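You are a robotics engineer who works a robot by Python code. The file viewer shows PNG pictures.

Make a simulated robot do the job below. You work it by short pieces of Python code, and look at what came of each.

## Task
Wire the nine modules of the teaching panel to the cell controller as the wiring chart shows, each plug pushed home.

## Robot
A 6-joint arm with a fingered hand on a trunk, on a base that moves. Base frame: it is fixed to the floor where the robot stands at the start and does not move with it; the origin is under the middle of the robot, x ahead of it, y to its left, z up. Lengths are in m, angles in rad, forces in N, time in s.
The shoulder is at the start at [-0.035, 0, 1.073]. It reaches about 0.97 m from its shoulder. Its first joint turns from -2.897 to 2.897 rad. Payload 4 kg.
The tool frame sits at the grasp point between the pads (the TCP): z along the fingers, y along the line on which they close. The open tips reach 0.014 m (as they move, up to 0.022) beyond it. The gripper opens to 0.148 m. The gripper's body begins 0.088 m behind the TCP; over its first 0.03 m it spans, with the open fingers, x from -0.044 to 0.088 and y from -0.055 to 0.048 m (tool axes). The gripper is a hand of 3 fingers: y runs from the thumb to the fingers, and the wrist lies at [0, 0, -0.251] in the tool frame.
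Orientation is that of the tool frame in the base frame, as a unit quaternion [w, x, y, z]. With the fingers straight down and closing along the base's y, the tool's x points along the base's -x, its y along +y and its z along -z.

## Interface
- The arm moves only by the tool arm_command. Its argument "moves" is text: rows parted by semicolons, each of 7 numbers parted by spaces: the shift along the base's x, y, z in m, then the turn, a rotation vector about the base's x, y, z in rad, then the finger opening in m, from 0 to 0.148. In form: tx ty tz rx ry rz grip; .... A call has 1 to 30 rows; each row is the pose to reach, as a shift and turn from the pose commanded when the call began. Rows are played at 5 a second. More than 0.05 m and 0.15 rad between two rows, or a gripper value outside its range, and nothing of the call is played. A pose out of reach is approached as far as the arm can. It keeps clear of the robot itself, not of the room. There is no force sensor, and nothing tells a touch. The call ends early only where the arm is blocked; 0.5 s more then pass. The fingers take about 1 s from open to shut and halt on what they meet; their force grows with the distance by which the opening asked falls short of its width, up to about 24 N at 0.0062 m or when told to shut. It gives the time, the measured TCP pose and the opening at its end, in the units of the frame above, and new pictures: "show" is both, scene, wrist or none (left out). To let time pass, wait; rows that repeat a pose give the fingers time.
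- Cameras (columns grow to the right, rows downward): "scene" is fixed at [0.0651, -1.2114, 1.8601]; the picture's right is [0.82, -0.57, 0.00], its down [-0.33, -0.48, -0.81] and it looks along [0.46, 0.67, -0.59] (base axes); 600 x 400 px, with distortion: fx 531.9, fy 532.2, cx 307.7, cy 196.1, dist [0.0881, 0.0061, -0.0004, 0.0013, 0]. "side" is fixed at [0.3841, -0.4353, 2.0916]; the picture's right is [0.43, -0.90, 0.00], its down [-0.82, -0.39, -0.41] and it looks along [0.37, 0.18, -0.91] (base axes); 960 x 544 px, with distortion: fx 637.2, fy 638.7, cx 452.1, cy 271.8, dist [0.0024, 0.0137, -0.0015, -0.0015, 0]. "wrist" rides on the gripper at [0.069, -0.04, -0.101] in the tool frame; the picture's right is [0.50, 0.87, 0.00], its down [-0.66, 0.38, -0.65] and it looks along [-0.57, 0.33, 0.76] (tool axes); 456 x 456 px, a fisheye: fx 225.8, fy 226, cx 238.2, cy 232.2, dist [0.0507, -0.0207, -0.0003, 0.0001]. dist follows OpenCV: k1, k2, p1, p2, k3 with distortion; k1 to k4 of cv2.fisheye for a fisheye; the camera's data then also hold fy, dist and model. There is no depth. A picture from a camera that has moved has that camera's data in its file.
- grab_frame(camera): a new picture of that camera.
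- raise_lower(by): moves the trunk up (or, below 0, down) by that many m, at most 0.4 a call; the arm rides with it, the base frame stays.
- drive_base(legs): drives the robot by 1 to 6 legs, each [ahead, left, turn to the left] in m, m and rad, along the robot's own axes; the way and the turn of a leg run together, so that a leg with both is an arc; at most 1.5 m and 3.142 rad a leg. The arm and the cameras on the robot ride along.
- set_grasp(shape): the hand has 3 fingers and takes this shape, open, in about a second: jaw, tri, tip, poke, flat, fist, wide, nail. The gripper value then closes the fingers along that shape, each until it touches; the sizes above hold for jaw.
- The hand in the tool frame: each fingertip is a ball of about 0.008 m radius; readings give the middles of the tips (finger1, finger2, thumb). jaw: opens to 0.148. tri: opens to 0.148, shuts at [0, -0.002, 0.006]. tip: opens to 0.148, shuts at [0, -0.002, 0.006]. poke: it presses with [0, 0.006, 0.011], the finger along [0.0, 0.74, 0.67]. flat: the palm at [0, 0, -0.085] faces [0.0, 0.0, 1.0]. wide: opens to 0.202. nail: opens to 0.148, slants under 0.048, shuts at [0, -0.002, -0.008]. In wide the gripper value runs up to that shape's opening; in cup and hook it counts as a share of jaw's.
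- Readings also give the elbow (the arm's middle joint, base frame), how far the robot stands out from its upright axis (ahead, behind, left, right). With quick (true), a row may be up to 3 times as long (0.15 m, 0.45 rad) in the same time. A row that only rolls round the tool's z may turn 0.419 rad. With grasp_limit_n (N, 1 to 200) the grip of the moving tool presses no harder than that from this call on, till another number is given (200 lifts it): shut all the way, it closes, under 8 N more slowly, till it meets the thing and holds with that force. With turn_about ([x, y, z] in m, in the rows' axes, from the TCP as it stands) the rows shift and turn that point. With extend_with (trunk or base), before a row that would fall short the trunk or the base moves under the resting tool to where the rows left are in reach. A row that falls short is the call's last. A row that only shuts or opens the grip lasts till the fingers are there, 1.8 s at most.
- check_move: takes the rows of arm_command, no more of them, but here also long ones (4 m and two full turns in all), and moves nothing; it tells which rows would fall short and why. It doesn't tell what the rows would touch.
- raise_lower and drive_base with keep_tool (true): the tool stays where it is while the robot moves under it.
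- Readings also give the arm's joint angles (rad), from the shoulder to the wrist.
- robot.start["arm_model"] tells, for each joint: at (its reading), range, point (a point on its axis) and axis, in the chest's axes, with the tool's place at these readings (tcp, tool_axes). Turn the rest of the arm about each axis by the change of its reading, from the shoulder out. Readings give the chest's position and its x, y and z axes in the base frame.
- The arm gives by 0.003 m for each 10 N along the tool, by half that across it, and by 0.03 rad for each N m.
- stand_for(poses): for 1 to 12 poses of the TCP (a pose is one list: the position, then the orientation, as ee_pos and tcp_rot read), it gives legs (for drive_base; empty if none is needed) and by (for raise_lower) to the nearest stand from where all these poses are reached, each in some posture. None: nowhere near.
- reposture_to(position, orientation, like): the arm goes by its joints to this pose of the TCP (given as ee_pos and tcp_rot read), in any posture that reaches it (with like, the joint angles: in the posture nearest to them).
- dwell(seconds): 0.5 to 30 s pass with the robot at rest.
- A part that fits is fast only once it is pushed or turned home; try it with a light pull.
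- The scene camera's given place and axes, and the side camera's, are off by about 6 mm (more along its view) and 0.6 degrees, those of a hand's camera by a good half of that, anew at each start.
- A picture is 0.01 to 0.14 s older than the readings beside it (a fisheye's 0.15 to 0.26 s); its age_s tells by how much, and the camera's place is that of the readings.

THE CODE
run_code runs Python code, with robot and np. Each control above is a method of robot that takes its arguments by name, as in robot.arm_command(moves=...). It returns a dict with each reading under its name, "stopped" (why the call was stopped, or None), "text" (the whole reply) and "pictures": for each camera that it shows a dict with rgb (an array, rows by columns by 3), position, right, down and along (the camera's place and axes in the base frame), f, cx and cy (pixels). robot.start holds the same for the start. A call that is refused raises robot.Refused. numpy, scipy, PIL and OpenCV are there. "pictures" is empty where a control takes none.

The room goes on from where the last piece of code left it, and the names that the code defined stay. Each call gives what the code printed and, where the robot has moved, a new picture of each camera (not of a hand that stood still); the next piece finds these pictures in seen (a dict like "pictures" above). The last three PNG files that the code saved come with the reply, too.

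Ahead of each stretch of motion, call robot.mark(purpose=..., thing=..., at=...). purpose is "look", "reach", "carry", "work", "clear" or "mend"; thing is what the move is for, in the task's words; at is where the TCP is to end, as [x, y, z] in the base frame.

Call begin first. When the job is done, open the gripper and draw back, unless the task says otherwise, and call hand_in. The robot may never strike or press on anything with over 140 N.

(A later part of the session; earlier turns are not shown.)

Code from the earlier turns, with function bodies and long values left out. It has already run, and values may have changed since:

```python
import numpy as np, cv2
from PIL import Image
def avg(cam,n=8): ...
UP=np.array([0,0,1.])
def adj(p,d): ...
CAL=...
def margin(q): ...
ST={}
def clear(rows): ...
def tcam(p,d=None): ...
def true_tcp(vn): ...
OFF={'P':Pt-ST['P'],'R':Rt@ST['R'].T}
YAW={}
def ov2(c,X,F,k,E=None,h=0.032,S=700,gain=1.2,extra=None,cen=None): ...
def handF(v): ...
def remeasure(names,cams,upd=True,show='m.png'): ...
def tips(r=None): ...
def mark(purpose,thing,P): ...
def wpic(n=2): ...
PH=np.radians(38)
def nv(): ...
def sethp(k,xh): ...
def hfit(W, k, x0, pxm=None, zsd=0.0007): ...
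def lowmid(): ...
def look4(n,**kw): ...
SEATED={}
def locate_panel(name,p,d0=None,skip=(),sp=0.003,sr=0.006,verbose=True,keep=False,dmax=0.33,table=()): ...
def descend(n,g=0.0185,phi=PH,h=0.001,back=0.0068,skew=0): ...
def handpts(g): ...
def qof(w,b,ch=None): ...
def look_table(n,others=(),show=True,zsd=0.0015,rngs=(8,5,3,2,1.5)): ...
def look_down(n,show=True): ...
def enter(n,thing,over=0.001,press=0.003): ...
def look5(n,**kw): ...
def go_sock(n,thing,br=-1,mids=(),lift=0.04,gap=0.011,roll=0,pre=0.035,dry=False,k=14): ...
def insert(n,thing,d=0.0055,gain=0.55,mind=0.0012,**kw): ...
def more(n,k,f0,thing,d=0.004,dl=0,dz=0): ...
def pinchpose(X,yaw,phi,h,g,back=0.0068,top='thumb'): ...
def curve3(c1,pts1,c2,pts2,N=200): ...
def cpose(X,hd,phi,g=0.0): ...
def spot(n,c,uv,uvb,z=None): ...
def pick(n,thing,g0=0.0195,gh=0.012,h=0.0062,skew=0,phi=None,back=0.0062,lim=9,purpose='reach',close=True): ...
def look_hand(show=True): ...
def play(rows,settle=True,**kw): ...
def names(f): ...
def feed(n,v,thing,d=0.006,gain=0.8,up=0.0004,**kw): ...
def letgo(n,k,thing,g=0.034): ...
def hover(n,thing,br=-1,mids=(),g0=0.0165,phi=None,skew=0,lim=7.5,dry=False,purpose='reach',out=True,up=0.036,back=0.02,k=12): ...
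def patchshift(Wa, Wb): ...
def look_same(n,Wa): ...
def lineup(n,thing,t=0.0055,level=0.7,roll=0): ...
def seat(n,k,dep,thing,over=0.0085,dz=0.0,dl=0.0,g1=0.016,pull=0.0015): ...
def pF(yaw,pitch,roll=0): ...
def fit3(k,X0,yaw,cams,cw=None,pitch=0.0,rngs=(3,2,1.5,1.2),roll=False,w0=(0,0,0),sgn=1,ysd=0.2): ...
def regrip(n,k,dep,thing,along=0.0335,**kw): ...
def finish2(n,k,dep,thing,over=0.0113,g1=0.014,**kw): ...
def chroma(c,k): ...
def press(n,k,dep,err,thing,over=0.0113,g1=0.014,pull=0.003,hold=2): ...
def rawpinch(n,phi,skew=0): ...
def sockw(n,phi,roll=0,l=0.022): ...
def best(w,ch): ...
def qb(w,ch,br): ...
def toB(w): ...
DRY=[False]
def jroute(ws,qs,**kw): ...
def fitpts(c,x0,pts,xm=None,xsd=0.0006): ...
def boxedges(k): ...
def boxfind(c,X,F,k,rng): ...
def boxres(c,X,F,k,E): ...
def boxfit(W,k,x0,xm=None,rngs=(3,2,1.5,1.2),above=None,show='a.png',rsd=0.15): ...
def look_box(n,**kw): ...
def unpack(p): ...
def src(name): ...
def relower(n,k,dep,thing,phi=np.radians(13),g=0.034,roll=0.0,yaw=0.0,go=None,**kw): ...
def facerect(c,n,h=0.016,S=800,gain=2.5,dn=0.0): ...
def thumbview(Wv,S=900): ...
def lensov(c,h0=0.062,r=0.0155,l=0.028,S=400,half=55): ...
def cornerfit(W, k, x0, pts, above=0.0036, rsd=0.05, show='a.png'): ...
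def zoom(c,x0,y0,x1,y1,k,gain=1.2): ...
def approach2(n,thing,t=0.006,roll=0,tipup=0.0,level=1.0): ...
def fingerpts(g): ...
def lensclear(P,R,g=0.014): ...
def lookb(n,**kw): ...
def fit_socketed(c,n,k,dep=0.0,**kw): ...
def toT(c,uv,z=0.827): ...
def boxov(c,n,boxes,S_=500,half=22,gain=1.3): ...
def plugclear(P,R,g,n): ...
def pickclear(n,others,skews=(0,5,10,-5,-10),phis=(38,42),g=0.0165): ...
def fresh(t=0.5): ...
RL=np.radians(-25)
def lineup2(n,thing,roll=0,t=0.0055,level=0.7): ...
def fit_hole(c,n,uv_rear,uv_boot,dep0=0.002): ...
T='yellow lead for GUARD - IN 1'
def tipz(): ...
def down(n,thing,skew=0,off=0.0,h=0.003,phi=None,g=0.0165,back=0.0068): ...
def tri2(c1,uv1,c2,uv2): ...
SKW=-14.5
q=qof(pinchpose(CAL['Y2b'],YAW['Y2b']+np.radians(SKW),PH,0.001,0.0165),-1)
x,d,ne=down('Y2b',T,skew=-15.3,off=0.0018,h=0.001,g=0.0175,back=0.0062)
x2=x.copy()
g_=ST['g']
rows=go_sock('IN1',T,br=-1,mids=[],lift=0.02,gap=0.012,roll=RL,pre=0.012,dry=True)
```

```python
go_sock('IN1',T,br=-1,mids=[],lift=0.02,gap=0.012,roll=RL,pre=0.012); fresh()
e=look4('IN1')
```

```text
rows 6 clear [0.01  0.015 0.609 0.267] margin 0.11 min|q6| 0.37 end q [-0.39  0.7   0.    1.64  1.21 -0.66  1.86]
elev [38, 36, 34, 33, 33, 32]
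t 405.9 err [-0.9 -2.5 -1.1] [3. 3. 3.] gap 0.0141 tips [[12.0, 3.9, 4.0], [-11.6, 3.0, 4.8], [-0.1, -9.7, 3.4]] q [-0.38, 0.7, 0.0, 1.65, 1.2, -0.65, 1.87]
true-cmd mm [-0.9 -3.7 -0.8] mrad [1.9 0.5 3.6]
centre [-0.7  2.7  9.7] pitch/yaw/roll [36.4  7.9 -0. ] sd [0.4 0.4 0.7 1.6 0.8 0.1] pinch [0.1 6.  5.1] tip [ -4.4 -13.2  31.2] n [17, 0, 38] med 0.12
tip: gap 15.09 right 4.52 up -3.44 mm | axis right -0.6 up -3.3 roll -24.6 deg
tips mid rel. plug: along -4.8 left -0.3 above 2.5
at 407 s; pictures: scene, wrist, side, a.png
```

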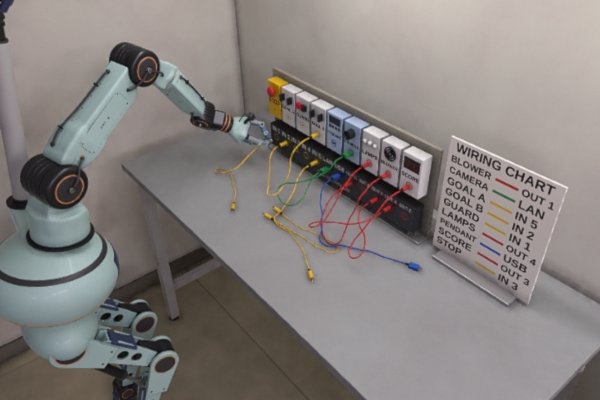

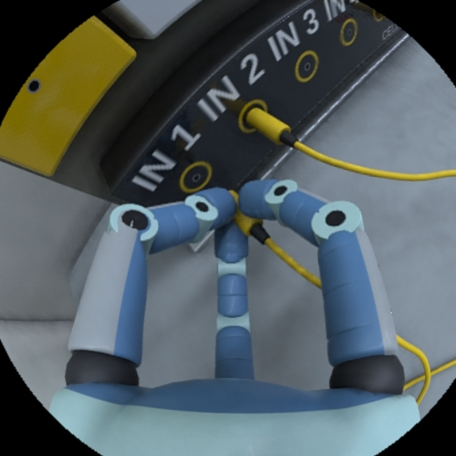

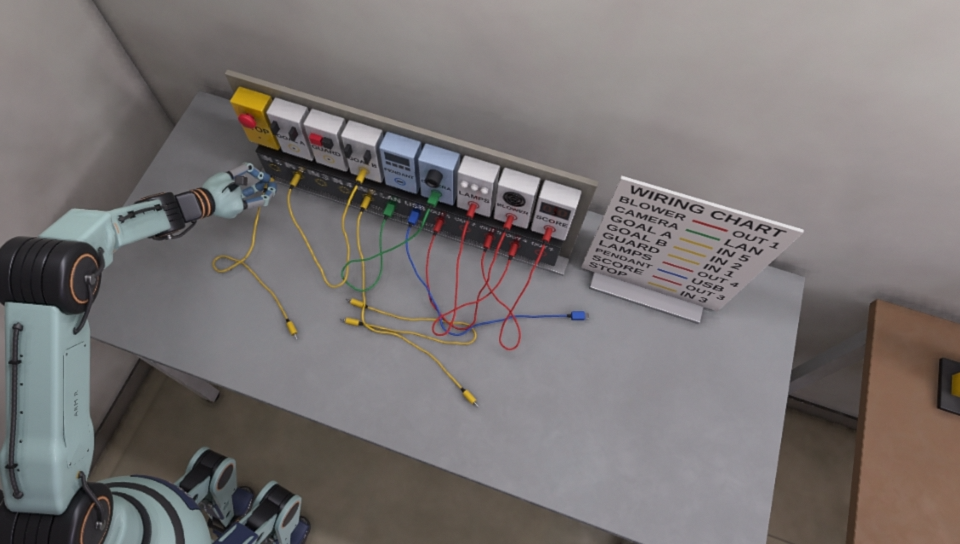

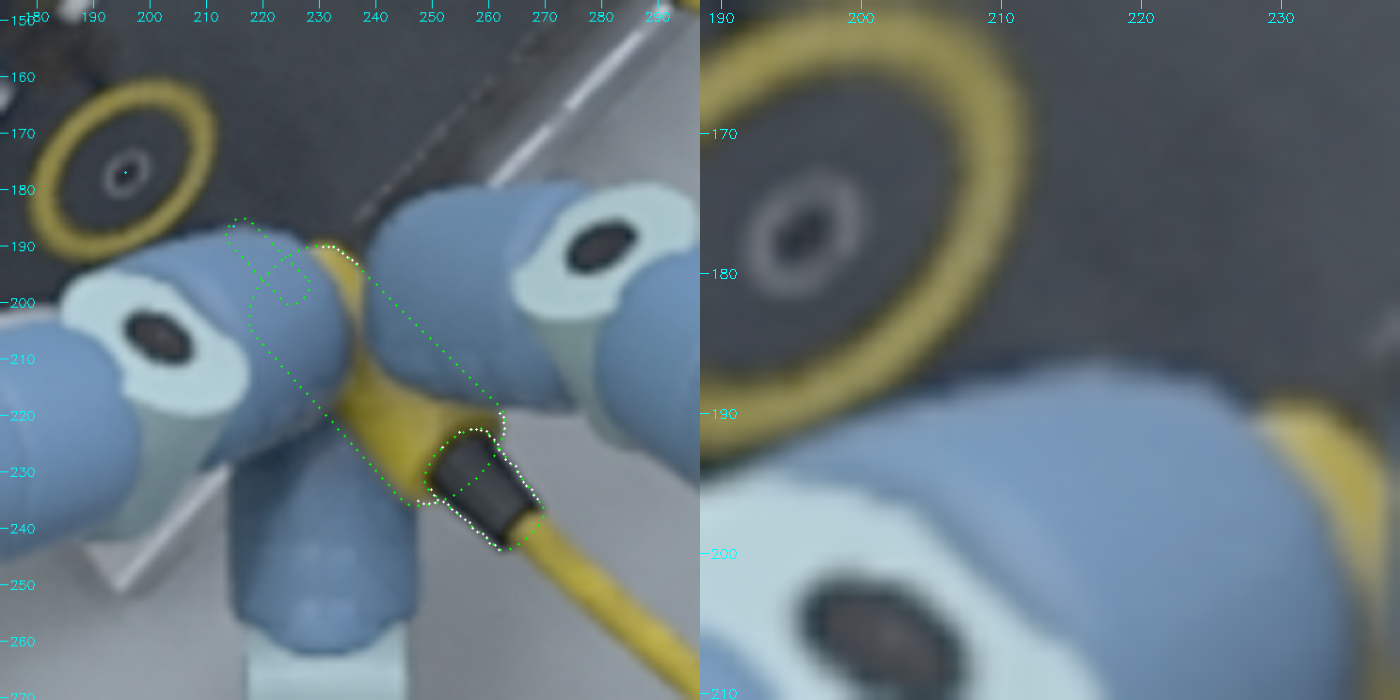

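```python
if lineup2('IN1',T,roll=RL,level=0.8)<0.002:
    enter('IN1',T,over=0.0005,press=0.0035); e,v=look5('IN1')
```

```text
t 407.4 err [-0.7 -0.5 -0.9] [-2. -3.  6.] gap 0.0151 tips [[12.0, 3.9, 4.0], [-11.6, 3.0, 4.8], [-0.1, -9.7, 3.4]] q [-0.39, 0.72, 0.0, 1.61, 1.18, -0.7, 1.9]
true-cmd mm [-1.3 -2.6 -0.1] mrad [-2.7 -1.1  3.5]
plug shift px (np.float64(0.4), np.float64(-0.2), 0.993)
tip: gap 3.87 right -0.69 up 4.89 mm | axis right -0.1 up -0.6 roll -25.2 deg
along ray 6.2 across [0.1 1.1 0.3]
along ray 6.2 across [0.1 1.1 0.3]
t 408.9 err [-1.  -0.8 -1.8] [-2. -3.  6.] gap 0.0146 tips [[11.8, 3.7, 4.3], [-12.1, 4.0, 3.6], [-0.1, -9.7, 3.4]] q [-0.39, 0.74, 0.0, 1.58, 1.18, -0.69, 1.88]
true-cmd mm [-2.  -2.4  0. ] mrad [-2.1  0.4  3.5]
centre [-0.6  3.5  9.6] pitch/yaw/roll [39.2  6.2 -0. ] sd [0.4 0.4 0.7 1.5 0.8 0.1] pinch [-0.   7.1  5.2] tip [ -3.6 -13.5  30.4] n [17, 0, 43] med 0.15
tip: gap -2.53 right 0.14 up 0.93 mm | axis right 0.2 up 2.6 roll -25.5 deg
tips mid rel. plug: along -4.6 left 0.0 above 3.3
IN1 depth 2.83 (sd 0.51) shoulder gap 10.17 | axis right 0.3 up 2.4 | off 0.12 0.01 | n 64 med 0.19
load 0.7
at 409 s; pictures: scene, wrist, side, b.png, a.png
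```

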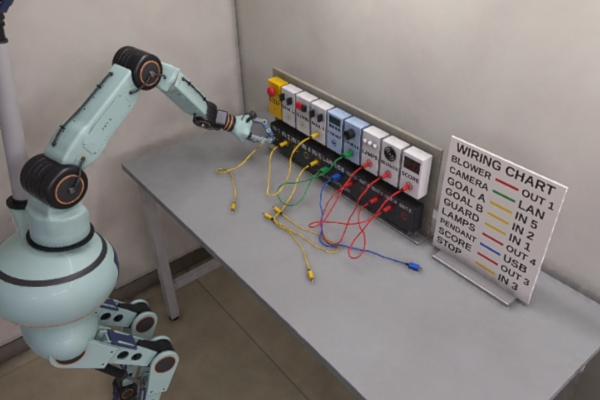

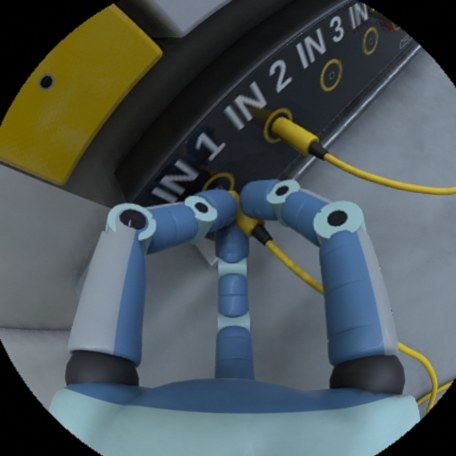

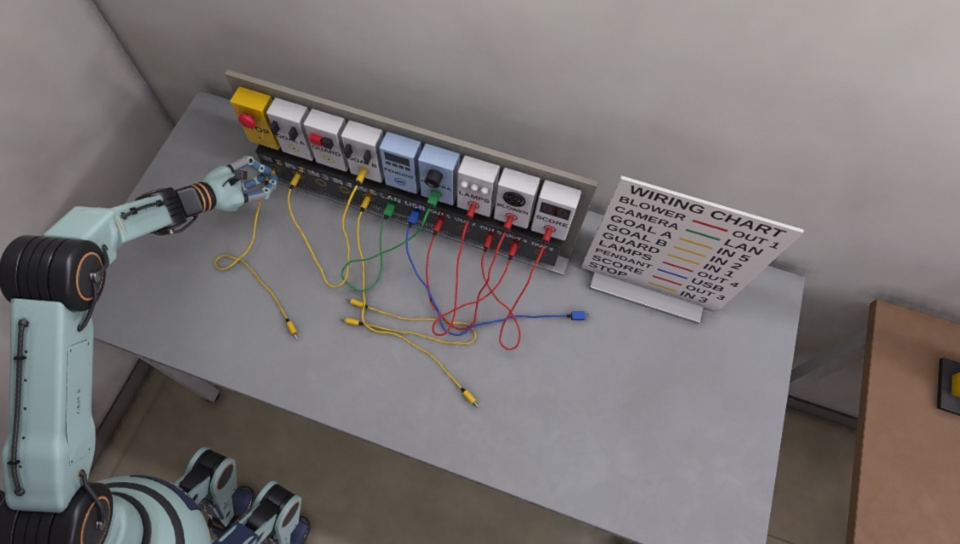

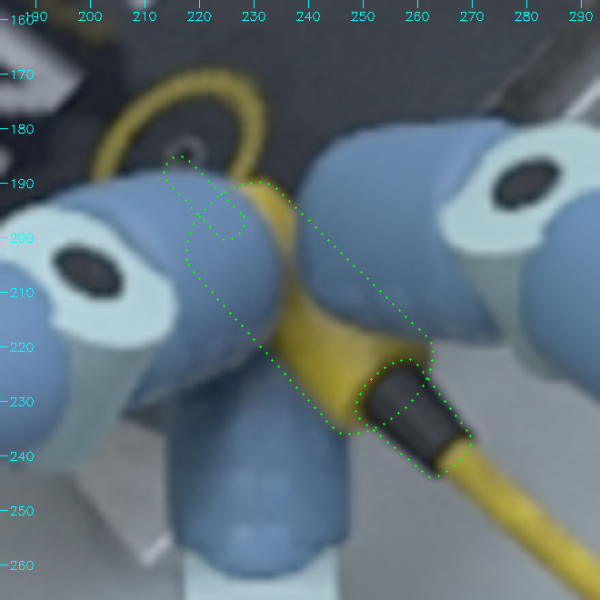

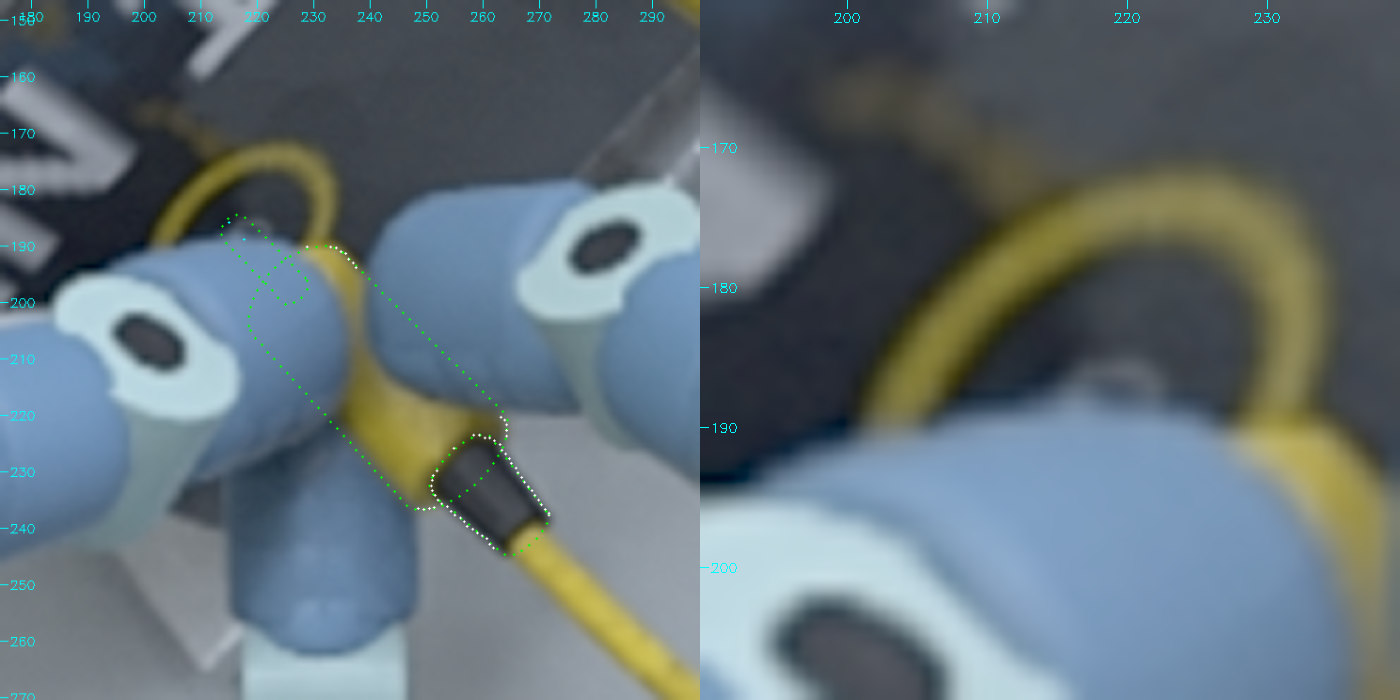

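```python
feed('IN1',v,T,d=0.007,gain=0.55,grasp_limit_n=9); e,v=look5('IN1')
```

```text
t 410.0 err [-3.5 -1.1 -0.1] [-1.  2.  3.] gap 0.0138 tips [[11.8, 3.7, 4.3], [-11.3, 4.5, 4.5], [0.1, -7.4, 2.8]] q [-0.39, 0.75, 0.0, 1.56, 1.2, -0.68, 1.86]
true-cmd mm [-4.1 -2.1 -0.3] mrad [-2.4  1.7  4.3]
centre [-0.2  5.3 10.2] pitch/yaw/roll [33.2  4.7 -0. ] sd [0.4 0.3 0.6 1.3 0.8 0.1] pinch [0.3 8.4 5.5] tip [-2.4 -9.4 32.7] n [23, 0, 42] med 0.28
tip: gap -6.74 right 2.64 up -2.17 mm | axis right 4.1 up -2.3 roll -24.7 deg
tips mid rel. plug: along -4.2 left -0.1 above 4.2
IN1 depth 7.11 (sd 0.49) shoulder gap 5.89 | axis right 1.2 up 1.4 | off 0.13 0.07 | n 62 med 0.24
load 2.8
at 410 s; pictures: scene, wrist, side, a.png
```

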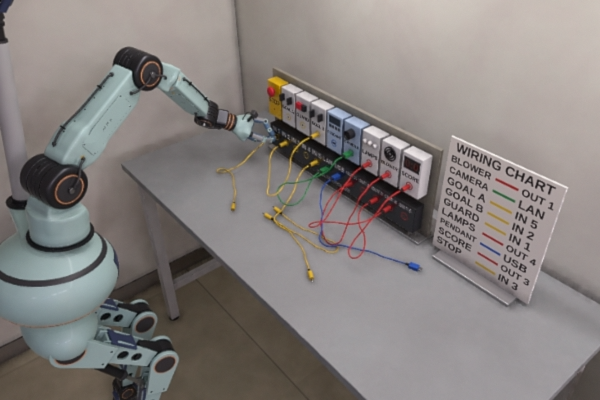

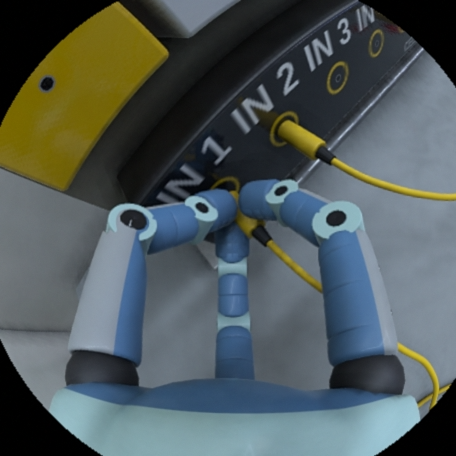

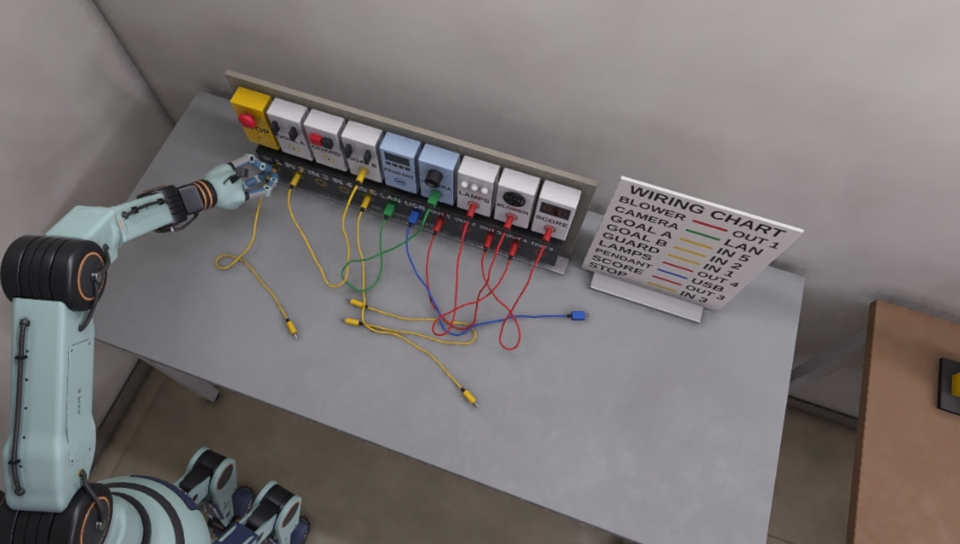

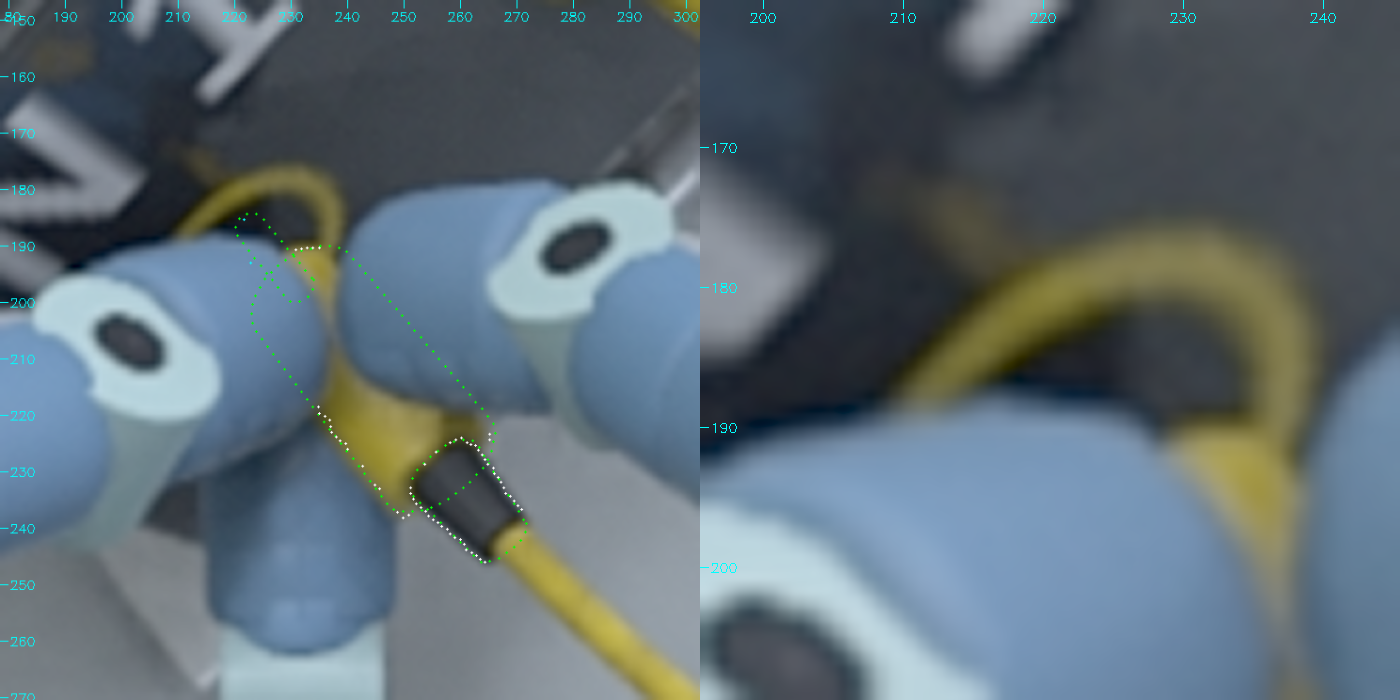

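```python
v=finish2('IN1','Y',0.0077,T,roll=RL,go=0.020); print(v)
```

```text
adjust 0
rows 4 clear table/panel/chart/wall [0.032 0.006 0.656 0.276]
 margin 0.47 max dq [0.03 0.03 0.   0.09 0.27 0.12 0.24] end q [-0.28  0.8   0.    1.82  0.33 -1.03  2.53]
t 411.7 err [-0.6 -1.9 -1.3] [-1. -0.  5.] gap 0.0303 tips [[20.0, 11.1, 6.4], [-20.0, 10.2, 7.0], [0.4, -22.0, 5.0]] q [-0.28, 0.8, 0.0, 1.82, 0.32, -1.03, 2.54]
true-cmd mm [-1.5 -2.9 -0.9] mrad [-1.9  2.9 -6.1]
IN1 depth 7.71 (sd 0.53) shoulder gap 5.29 | axis right -1.3 up 3.5 | off 0.19 0.09 | n 111 med 0.13
   in hand [-0.9 -4.1 24.4] [17.  -0.  25.1]
chuck off axis right/up [ 1.1 -0.4] behind shoulder 34.7
t 414.3 err [-9.5 -1.2 -0.4] [-1.  4.  1.] gap 0.0093 tips [[9.1, 6.0, 5.0], [-10.2, 6.0, 4.9], [-0.2, -10.9, 5.2]] q [-0.28, 0.81, 0.0, 1.78, 0.33, -1.0, 2.52]
true-cmd mm [-10.7  -3.5  -0. ] mrad [-1.5  4.4 -1.2]
IN1 depth 12.72 (sd 0.62) shoulder gap 0.28 | axis right -1.5 up -0.6 | off 0.09 -0.04 | n 29 med 0.10
   in hand [ 0.3 -2.7 21. ] [13.4  1.6 25.1]
load mm: camera 9.2 readings 8.8
t 415.2 err [-0.6 -1.4  0.3] [1. 2. 1.] gap 0.0081 tips [[8.9, 4.6, 5.0], [-10.0, 4.7, 5.0], [0.1, -10.0, 5.8]] q [-0.28, 0.8, 0.0, 1.8, 0.32, -1.02, 2.53]
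true-cmd mm [-0.6 -2.9  0.1] mrad [-1.   1.5  1.2]
IN1 depth 13.16 (sd 0.58) shoulder gap -0.16 | axis right -0.2 up 2.3 | off 0.14 -0.06 | n 28 med 0.16
   in hand [-0.6 -2.8 23.6] [15.3 -0.9 25. ]
pull mm 0.9
(array([ 0.0132, -0.0039,  0.0407,  0.0001, -0.0001]), np.float64(-0.0017455858430477985))
at 415 s; pictures: scene, wrist, side, b.png, a.png
```

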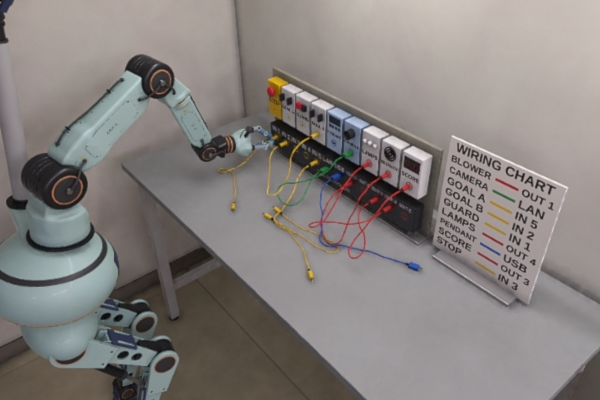

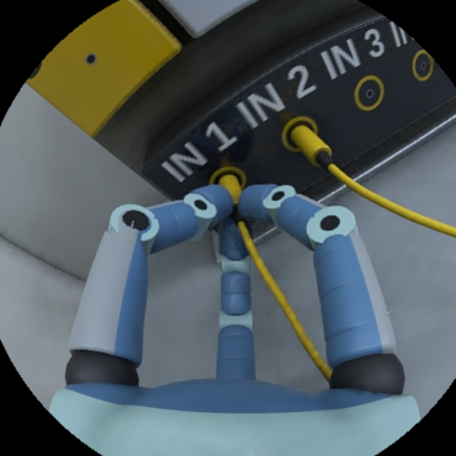

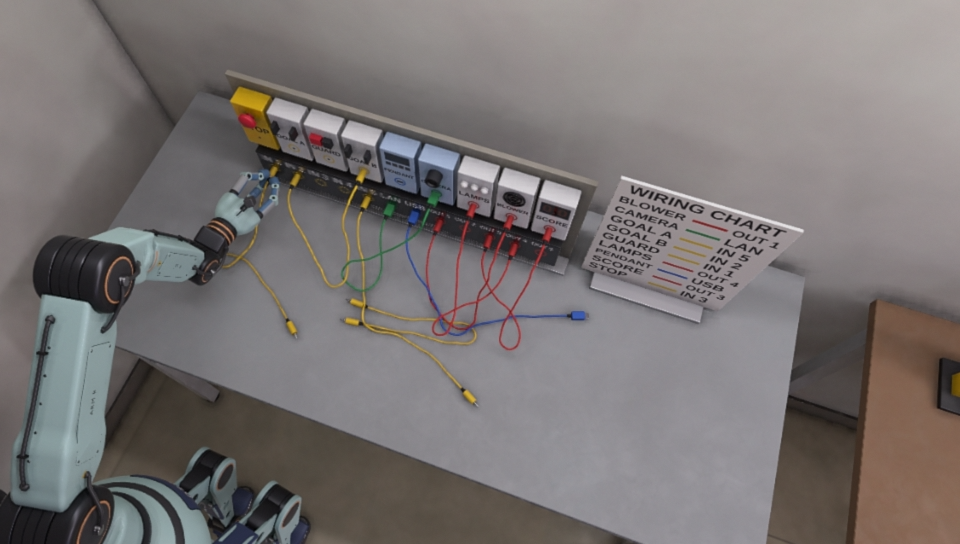

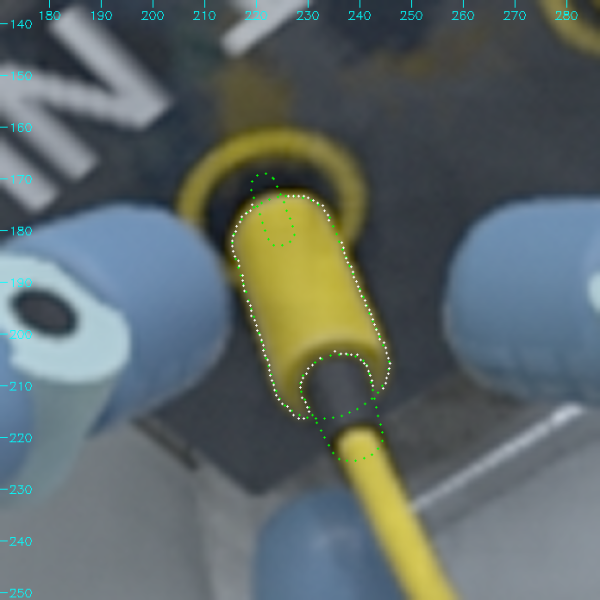

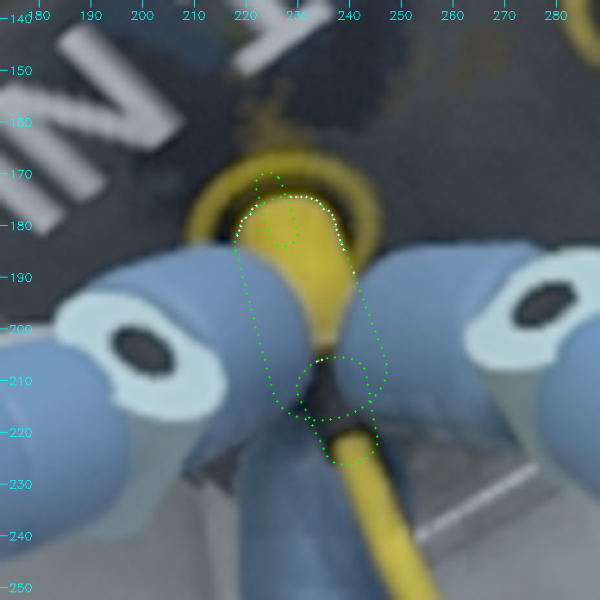

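```python
v=letgo('IN1','Y',T,g=0.03); SEATED['IN1']='Y'
S=adj(avg('side',8),CAL['S']); C=adj(avg('scene',8),CAL['C'])
remeasure(['Y3a','Y3b'],[S],show=None)
print('red loop end',tri2(S,(436,333),C,(309,225.5)),'crossing',tri2(S,(454,309),C,(322,221)))
T='yellow lead for STOP - IN 3'
mids=[(0.76,0.12,0.99),(0.72,0.0,0.96)]
DRY[0]=True; rows=hover('Y3b',T,br=1,mids=mids,g0=0.0165,skew=-3,lim=7.5,dry=True); DRY[0]=False
c_=clear(rows); print(np.round(c_[:,:2],3).T); print('wrist',[tuple(np.round(r_[0]-0.251*r_[1][:,2],2).tolist()) for r_ in rows])
Image.fromarray(zoom(C,255,150,385,265,8)).save('b.png')
```

```text
t 416.1 err [-0.5 -0.3 -1.4] [0. 0. 3.] gap 0.0306 tips [[19.5, 10.3, 4.8], [-19.2, 10.5, 5.3], [-0.2, -23.4, 5.8]] q [-0.28, 0.8, 0.0, 1.8, 0.32, -1.02, 2.53]
true-cmd mm [-1.4 -2.2 -0.9] mrad [-1.5  2.2  0.8]
IN1 depth 13.19 (sd 0.57) shoulder gap -0.19 | axis right 0.1 up 2.3 | off 0.13 -0.07 | n 48 med 0.16
   in hand [ 0.4 -3.3 23.2] [15.2 -1.1 25. ]
IN2 depth 13.03 (sd 0.45) shoulder gap -0.03 | axis right -0.1 up 2.1 | off 0.10 0.05 | n 129 med 0.13
Y3a [ 0.7363 -0.0433  0.8272] yaw 93.3 moved mm [-0.2 -0. ] deg 0.7 n [51] med 0.13
Y3b [ 0.6956 -0.0547  0.8271] yaw 103.2 moved mm [ 0.1 -0.1] deg 0.3 n [56] med 0.15
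red loop end (array([ 0.7295, -0.2358,  0.8957]), array([-0.192 ,  0.1605,  0.3536, -0.0888])) crossing (array([ 0.7843, -0.2439,  0.8968]), array([-2.4769,  2.0788,  4.5181, -1.2559]))
crossing at row 7 q6 -0.056 -> 0.159 q5,q7 [0.46 1.88]
rows 20 clear [0.019 0.024 0.264 0.328] margin 0.20 min|q6| 0.02 end q [0.61 1.14 0.   0.78 0.68 1.8  0.65]
[[-0.28  0.8   0.    1.8   0.33 -1.02  2.53]
 [-0.29  0.69  0.    1.9   0.34 -1.01  2.52]
 [-0.02  0.18  0.    2.09  0.46 -0.07  1.9 ]
 [ 0.39  0.39  0.    1.67  0.57  0.88  1.29]
 [ 0.61  1.08  0.    0.8   0.69  1.83  0.68]
 [ 0.61  1.14  0.    0.78  0.68  1.8   0.65]]
[(0.878, 0.255, 0.91), (0.861, 0.246, 0.933), (0.842, 0.225, 0.945), (0.824, 0.201, 0.955), (0.804, 0.176, 0.966), (0.782, 0.148, 0.978), (0.762, 0.119, 0.987), (0.751, 0.092, 0.983), (0.742, 0.067, 0.977), (0.734, 0.042, 0.971), (0.726, 0.018, 0.964), (0.72, -0.002, 0.957), (0.716, -0.018, 0.946), (0.713, -0.032, 0.936), (0.71, -0.045, 0.925), (0.707, -0.058, 0.915), (0.704, -0.07, 0.906), (0.702, -0.082, 0.893), (0.7, -0.088, 0.87), (0.7, -0.088, 0.857)]
elev [12, 15, 21, 27, 34, 40, 47, 54, 60, 65, 68, 68, 65, 60, 55, 49, 44, 40, 38, 38]
[[0.046 0.07  0.086 0.101 0.117 0.131 0.141 0.139 0.134 0.13  0.125 0.119 0.109 0.097 0.086 0.076 0.066 0.054 0.032 0.019]
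 [0.024 0.041 0.06  0.08  0.101 0.126 0.149 0.162 0.157 0.153 0.151 0.15  0.148 0.146 0.146 0.147 0.15  0.153 0.155 0.155]]
wrist [(0.63, 0.25, 0.96), (0.62, 0.25, 1.0), (0.61, 0.23, 1.03), (0.6, 0.21, 1.07), (0.6, 0.18, 1.1), (0.59, 0.15, 1.14), (0.59, 0.12, 1.17), (0.6, 0.09, 1.19), (0.62, 0.05, 1.19), (0.63, 0.01, 1.2), (0.65, -0.04, 1.2), (0.66, -0.08, 1.19), (0.68, -0.12, 1.17), (0.69, -0.16, 1.15), (0.7, -0.19, 1.13), (0.71, -0.22, 1.11), (0.72, -0.25, 1.08), (0.73, -0.27, 1.05), (0.74, -0.28, 1.02), (0.74, -0.28, 1.01)]
at 416 s; pictures: scene, wrist, side, a.png, b.png
```

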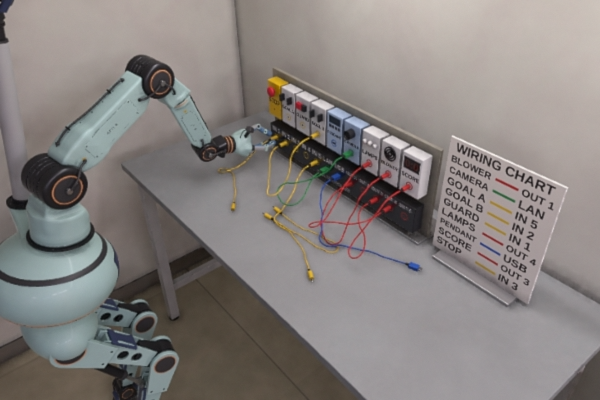

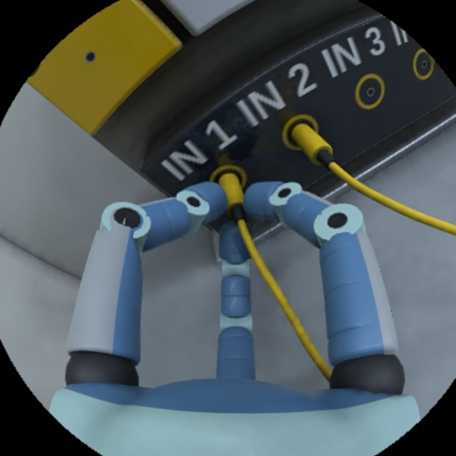

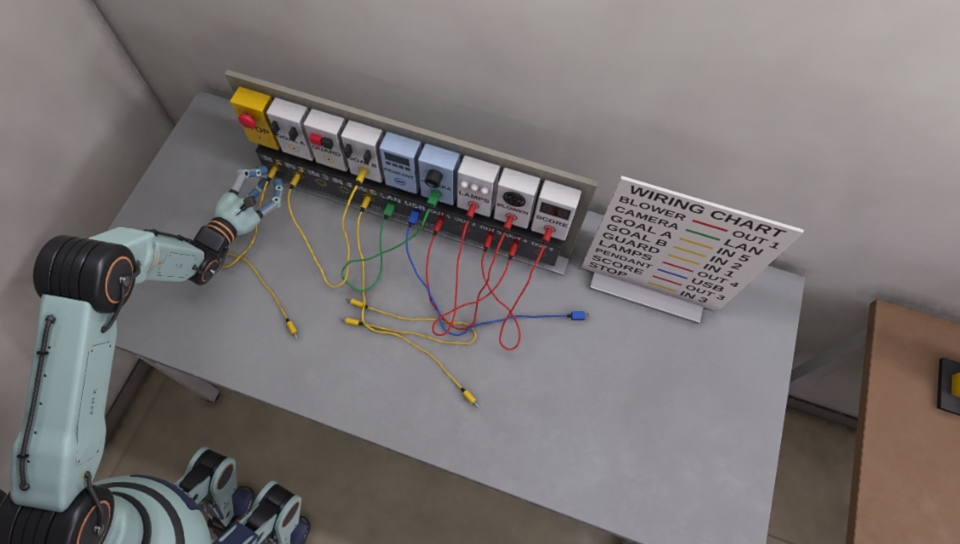

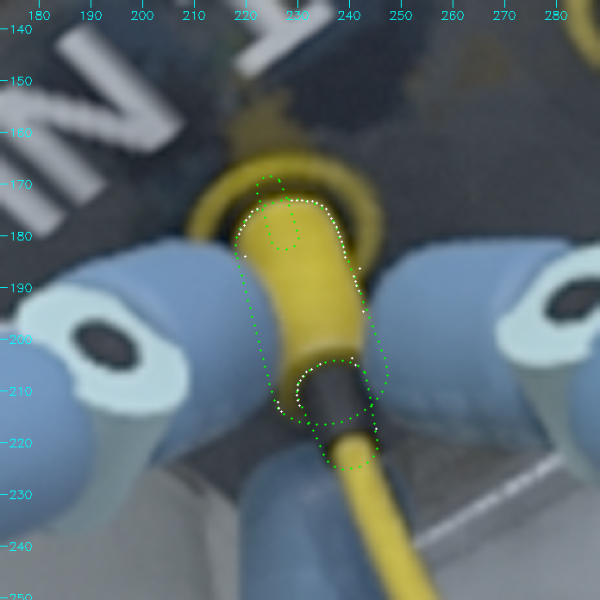

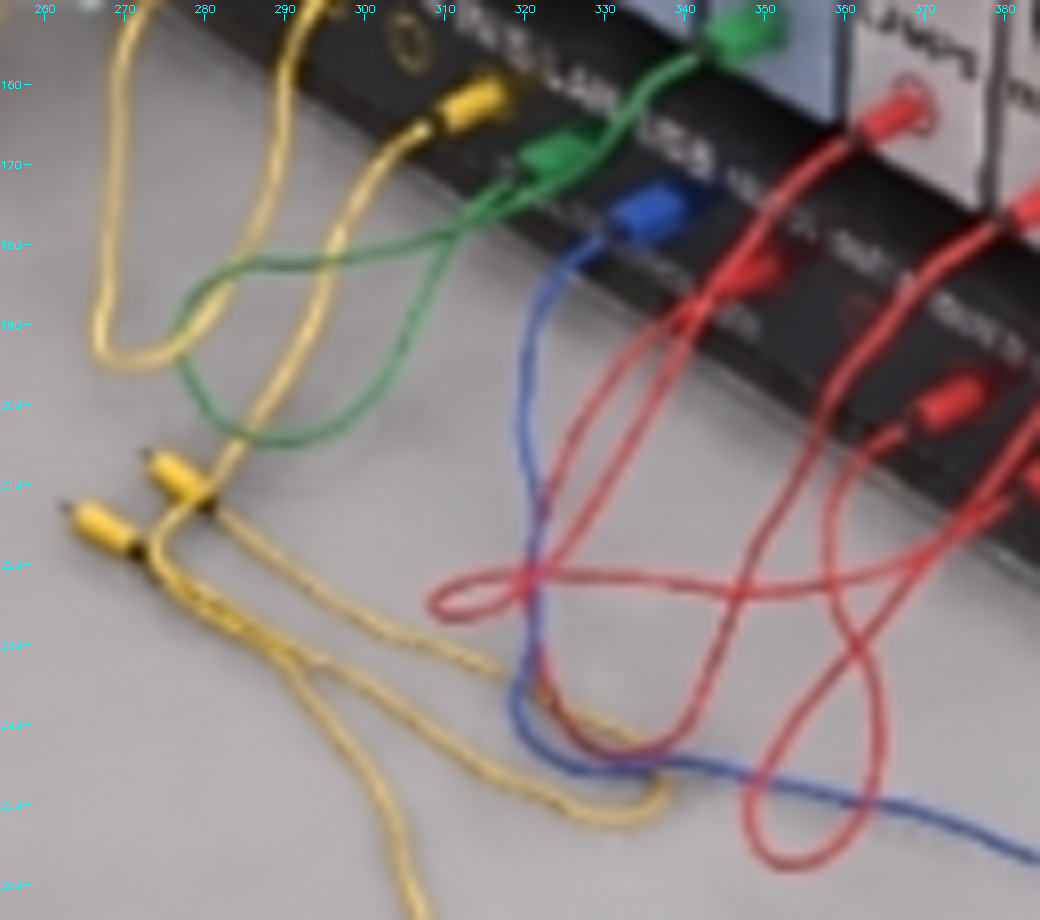

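```python
hover('Y3b',T,br=1,mids=mids,g0=0.0165,skew=-3,lim=7.5); fresh()
print(look_table('Y3b'), OFF['P'])
W=wpic(); Image.fromarray(zoom(W,140,110,360,330,4,1.1)).save('b.png')
```

```text
crossing at row 7 q6 -0.056 -> 0.159 q5,q7 [0.46 1.88]
rows 20 clear [0.019 0.024 0.264 0.328] margin 0.20 min|q6| 0.02 end q [0.61 1.14 0.   0.78 0.68 1.8  0.65]
t 420.5 err [-1.1 -1.   0.5] [-2.  2. -0.] gap 0.018 tips [[14.0, 8.3, 6.2], [-13.7, 7.3, 6.3], [0.0, -16.6, 6.3]] q [0.61, 1.15, 0.0, 0.78, 0.68, 1.8, 0.66]
W190 sd [3. 3. 3. 6. 6. 6.] {} med 0.00
true-cmd mm [-1.3 -0.7  0.8] mrad [ 1.2  2.9 -2.7]
W190 Y3b shift [-2.3  4.1 -3.4] yaw 102.7 (was 103.2) sd [0.6 0.7 0.9 8. ] med 0.16 101
(array([ 0.6932, -0.0506,  0.8237]), np.float64(1.7919246514116087)) [-0.0013 -0.0007  0.0042]
at 421 s; pictures: scene, wrist, side, a.png, b.png
```

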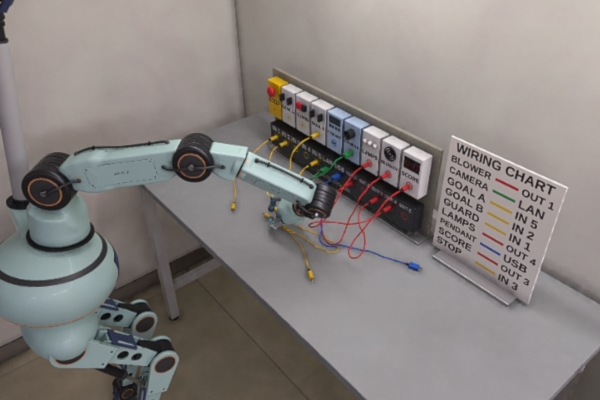

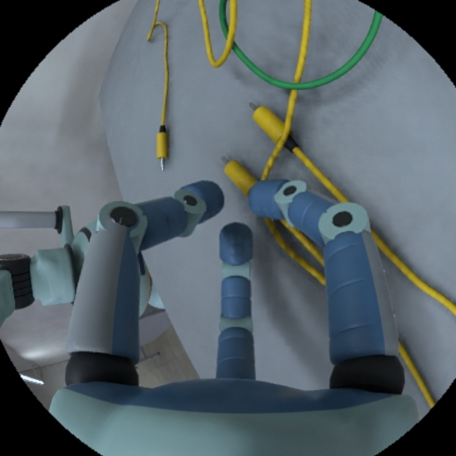

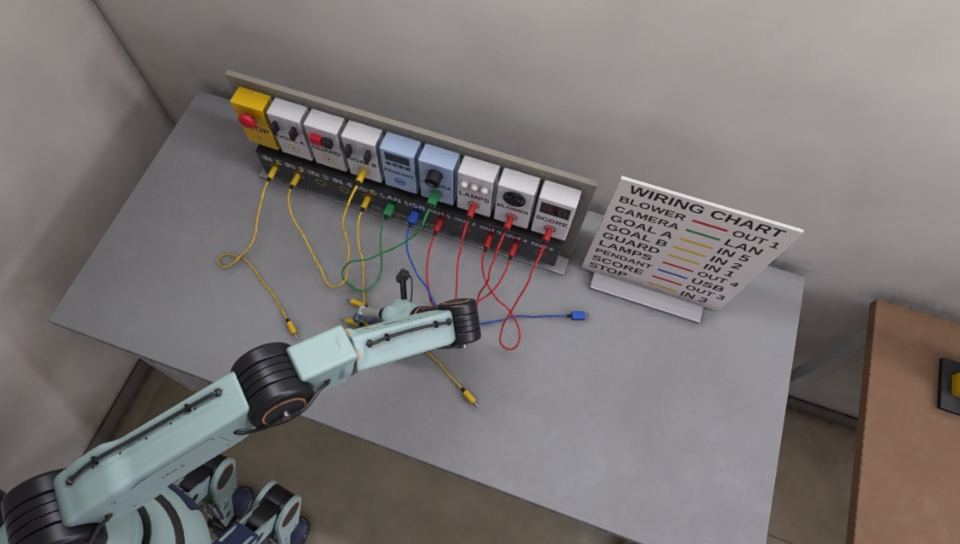

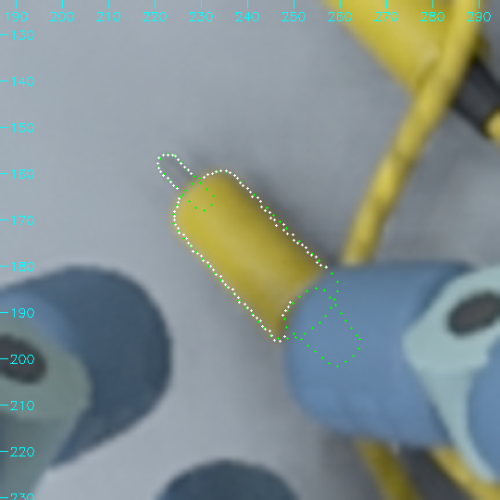

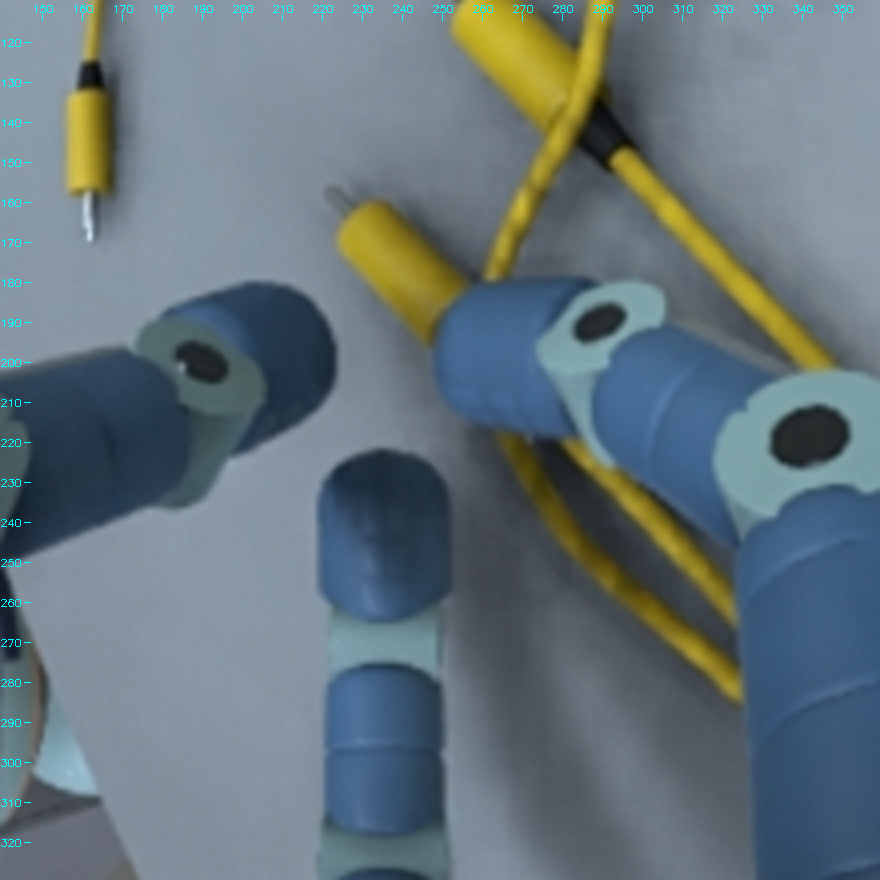

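```python
wf=(CAL['Y3b'].copy(),YAW['Y3b'],OFF['P'].copy()); CAL['Y3b']=np.array([0.6956,-0.0547,0.8271]); remeasure(['Y2a'],[S],show=None)
vn=nv(); c_,Es=locate_panel(vn,W,table=('Y3a','Y2a','Y3b')); Pt,Rt=true_tcp(vn); print('true-cmd',np.round((Pt-ST['P'])*1e3,1))
remeasure(['Y3b','Y3a','Y2a'],[c_],upd=False,show='a.png')
print('target shift by wrist fit',np.round((wf[0]-wf[2]-CAL['Y3b'])*1e3,1),' by three plugs',np.round(-(Pt-ST['P'])*1e3,1))
```

```text
Y2a [0.6291 0.0536 0.8271] yaw -123.2 moved mm [0.7 0.4] deg 1.1 n [60] med 0.24
W191 sd [1.  1.1 1.4 5.7 5.7 5.7] {'Y3a*': 83, 'Y3b*': 77} med 0.53
true-cmd [-0.  -3.3  3.2]
Y3b [ 0.6952 -0.0541  0.8271] yaw 102.7 moved mm [-0.4  0.6] deg 0.1 n [100] med 0.21
Y3a [ 0.7366 -0.0435  0.8272] yaw 95.1 moved mm [ 0.3 -0.2] deg 1.9 n [119] med 0.26
Y2a [0.628  0.0534 0.8271] yaw -120.5 moved mm [-1.1 -0.2] deg 2.8 n [88] med 0.19
target shift by wrist fit [-1.1  4.9 -4.2]  by three plugs [ 0.   3.3 -3.2]
at 421 s; pictures: a.png
```

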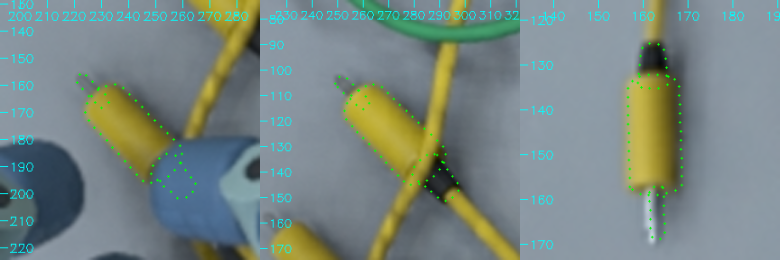

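```python
code='''
def down(n,thing,skew=0,off=0.0,h=0.001,phi=None,g=0.0165,back=0.0068):
    a=np.array([np.cos(YAW[n]),np.sin(YAW[n]),0]); rt=-np.cross(UP,a)
    rows=descend(n,g=g,h=h,skew=np.radians(skew),phi=phi or PH,back=back)
    rows=[(r[0]+rt*off*s,r[1],r[2]) for r,s in zip(rows,(0.3,0.3,0.6,1))]
    mark('reach',thing,rows[-1][0]); play(rows); robot.grab_frame(camera='wrist'); x,d,ne=look_down(n); print('tip z',tipz(),'cmd z %.4f err z %.1f'%(ST['P'][2],(ST['r']['ee_pos'][2]-ST['P'][2])*1e3)); return x,d,ne
'''
open('lib44.py','w').write(code); exec(code)
YAW['Y3b']=np.radians(102.8); OFF['P']=np.array([0.0007,-0.0042,0.0035])
x,d,ne=down('Y3b',T,skew=-3,off=0.0003,h=0.001)
```

```text
t 422.5 err [ 0.4 -3.   4.5] [-7. -5. -1.] gap 0.018 tips [[13.2, 2.1, 4.4], [-13.8, 2.0, 3.5], [0.0, -16.6, 6.3]] q [0.57, 1.1, 0.0, 0.94, 0.69, 1.68, 0.6]
grip fit [-1.7  0.4 11.5] [38.5  4.1  0.3] pivot [-1.2  3.9  7. ] n 40 med 0.19
tips mid rel. plug: along -7.0 left -0.8 above 3.4
tip z [0.8287, 0.8292, 0.8421] cmd z 0.8285 err z 4.5
at 422 s; pictures: scene, wrist, side, d.png
```

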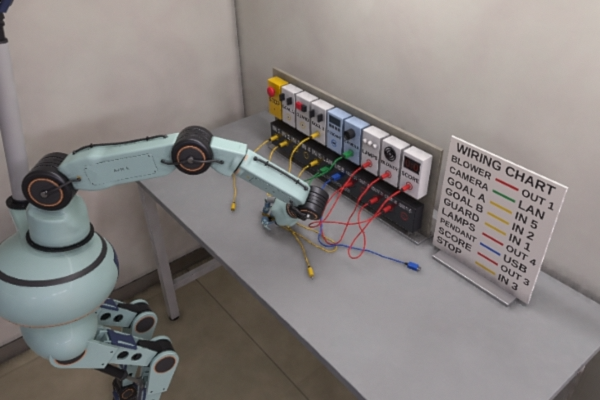

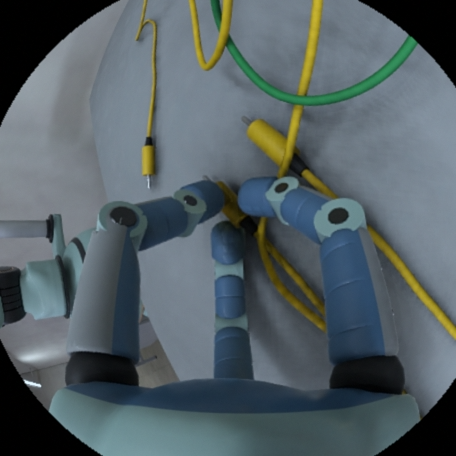

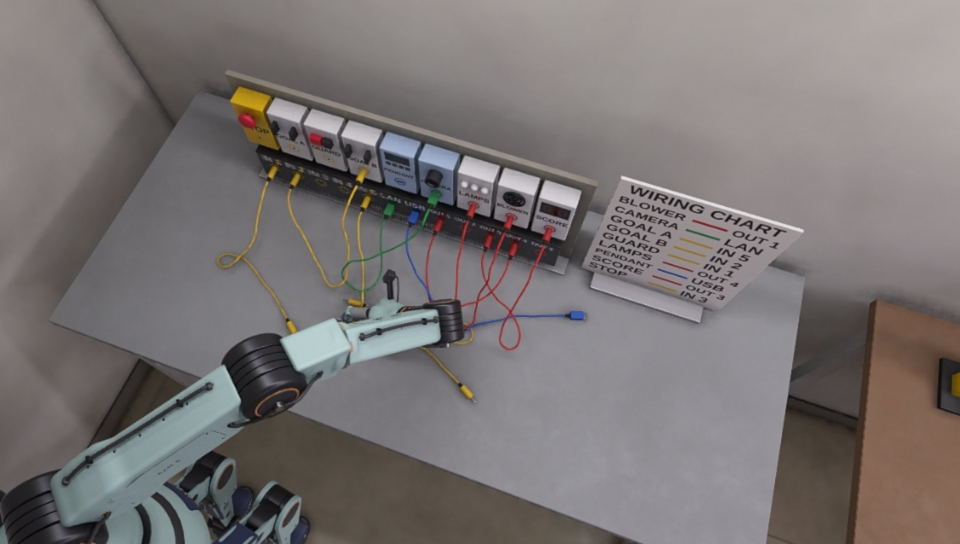

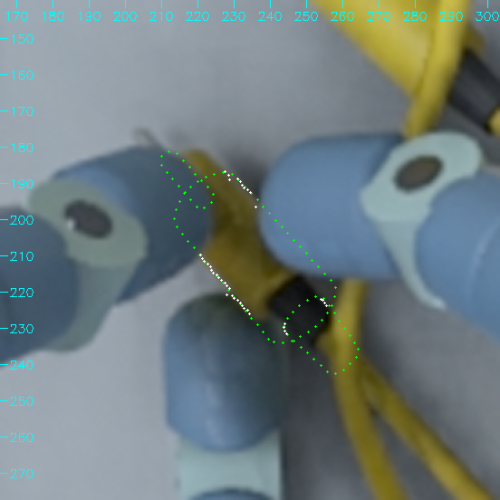

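```python
r_=fresh(); W=wpic(); print(tips(r_),np.round((np.array(r_['ee_pos'])-ST['P'])*1e3,1)); x0=x.copy(); x0[:3]+=handF(x[3:])[:,0]*0.006
x,E=hfit(W,'Y',x0,zsd=0.0005); F=handF(x[3:]); d=F.T@(lowmid()-x[:3]); print('tips mid rel. plug: along %.1f left %.1f above %.1f'%tuple(d*1000))
Image.fromarray(ov2(tcam(W),x[:3],F,'Y',E,S=700,h=0.045,gain=1.5)).save('a.png')
```

```text
[[12.4, 3.8, 5.2], [-14.0, 2.7, 4.9], [0.0, -16.6, 6.3]] [-0.9 -1.3  6.6]
grip fit [-2.1 -3.8 16.8] [39.3  5.3  0.3] pivot [-1.6 -0.2 12.4] n 73 med 0.29
tips mid rel. plug: along -13.6 left -0.1 above 2.0
at 423 s; pictures: scene, wrist, side, a.png
```

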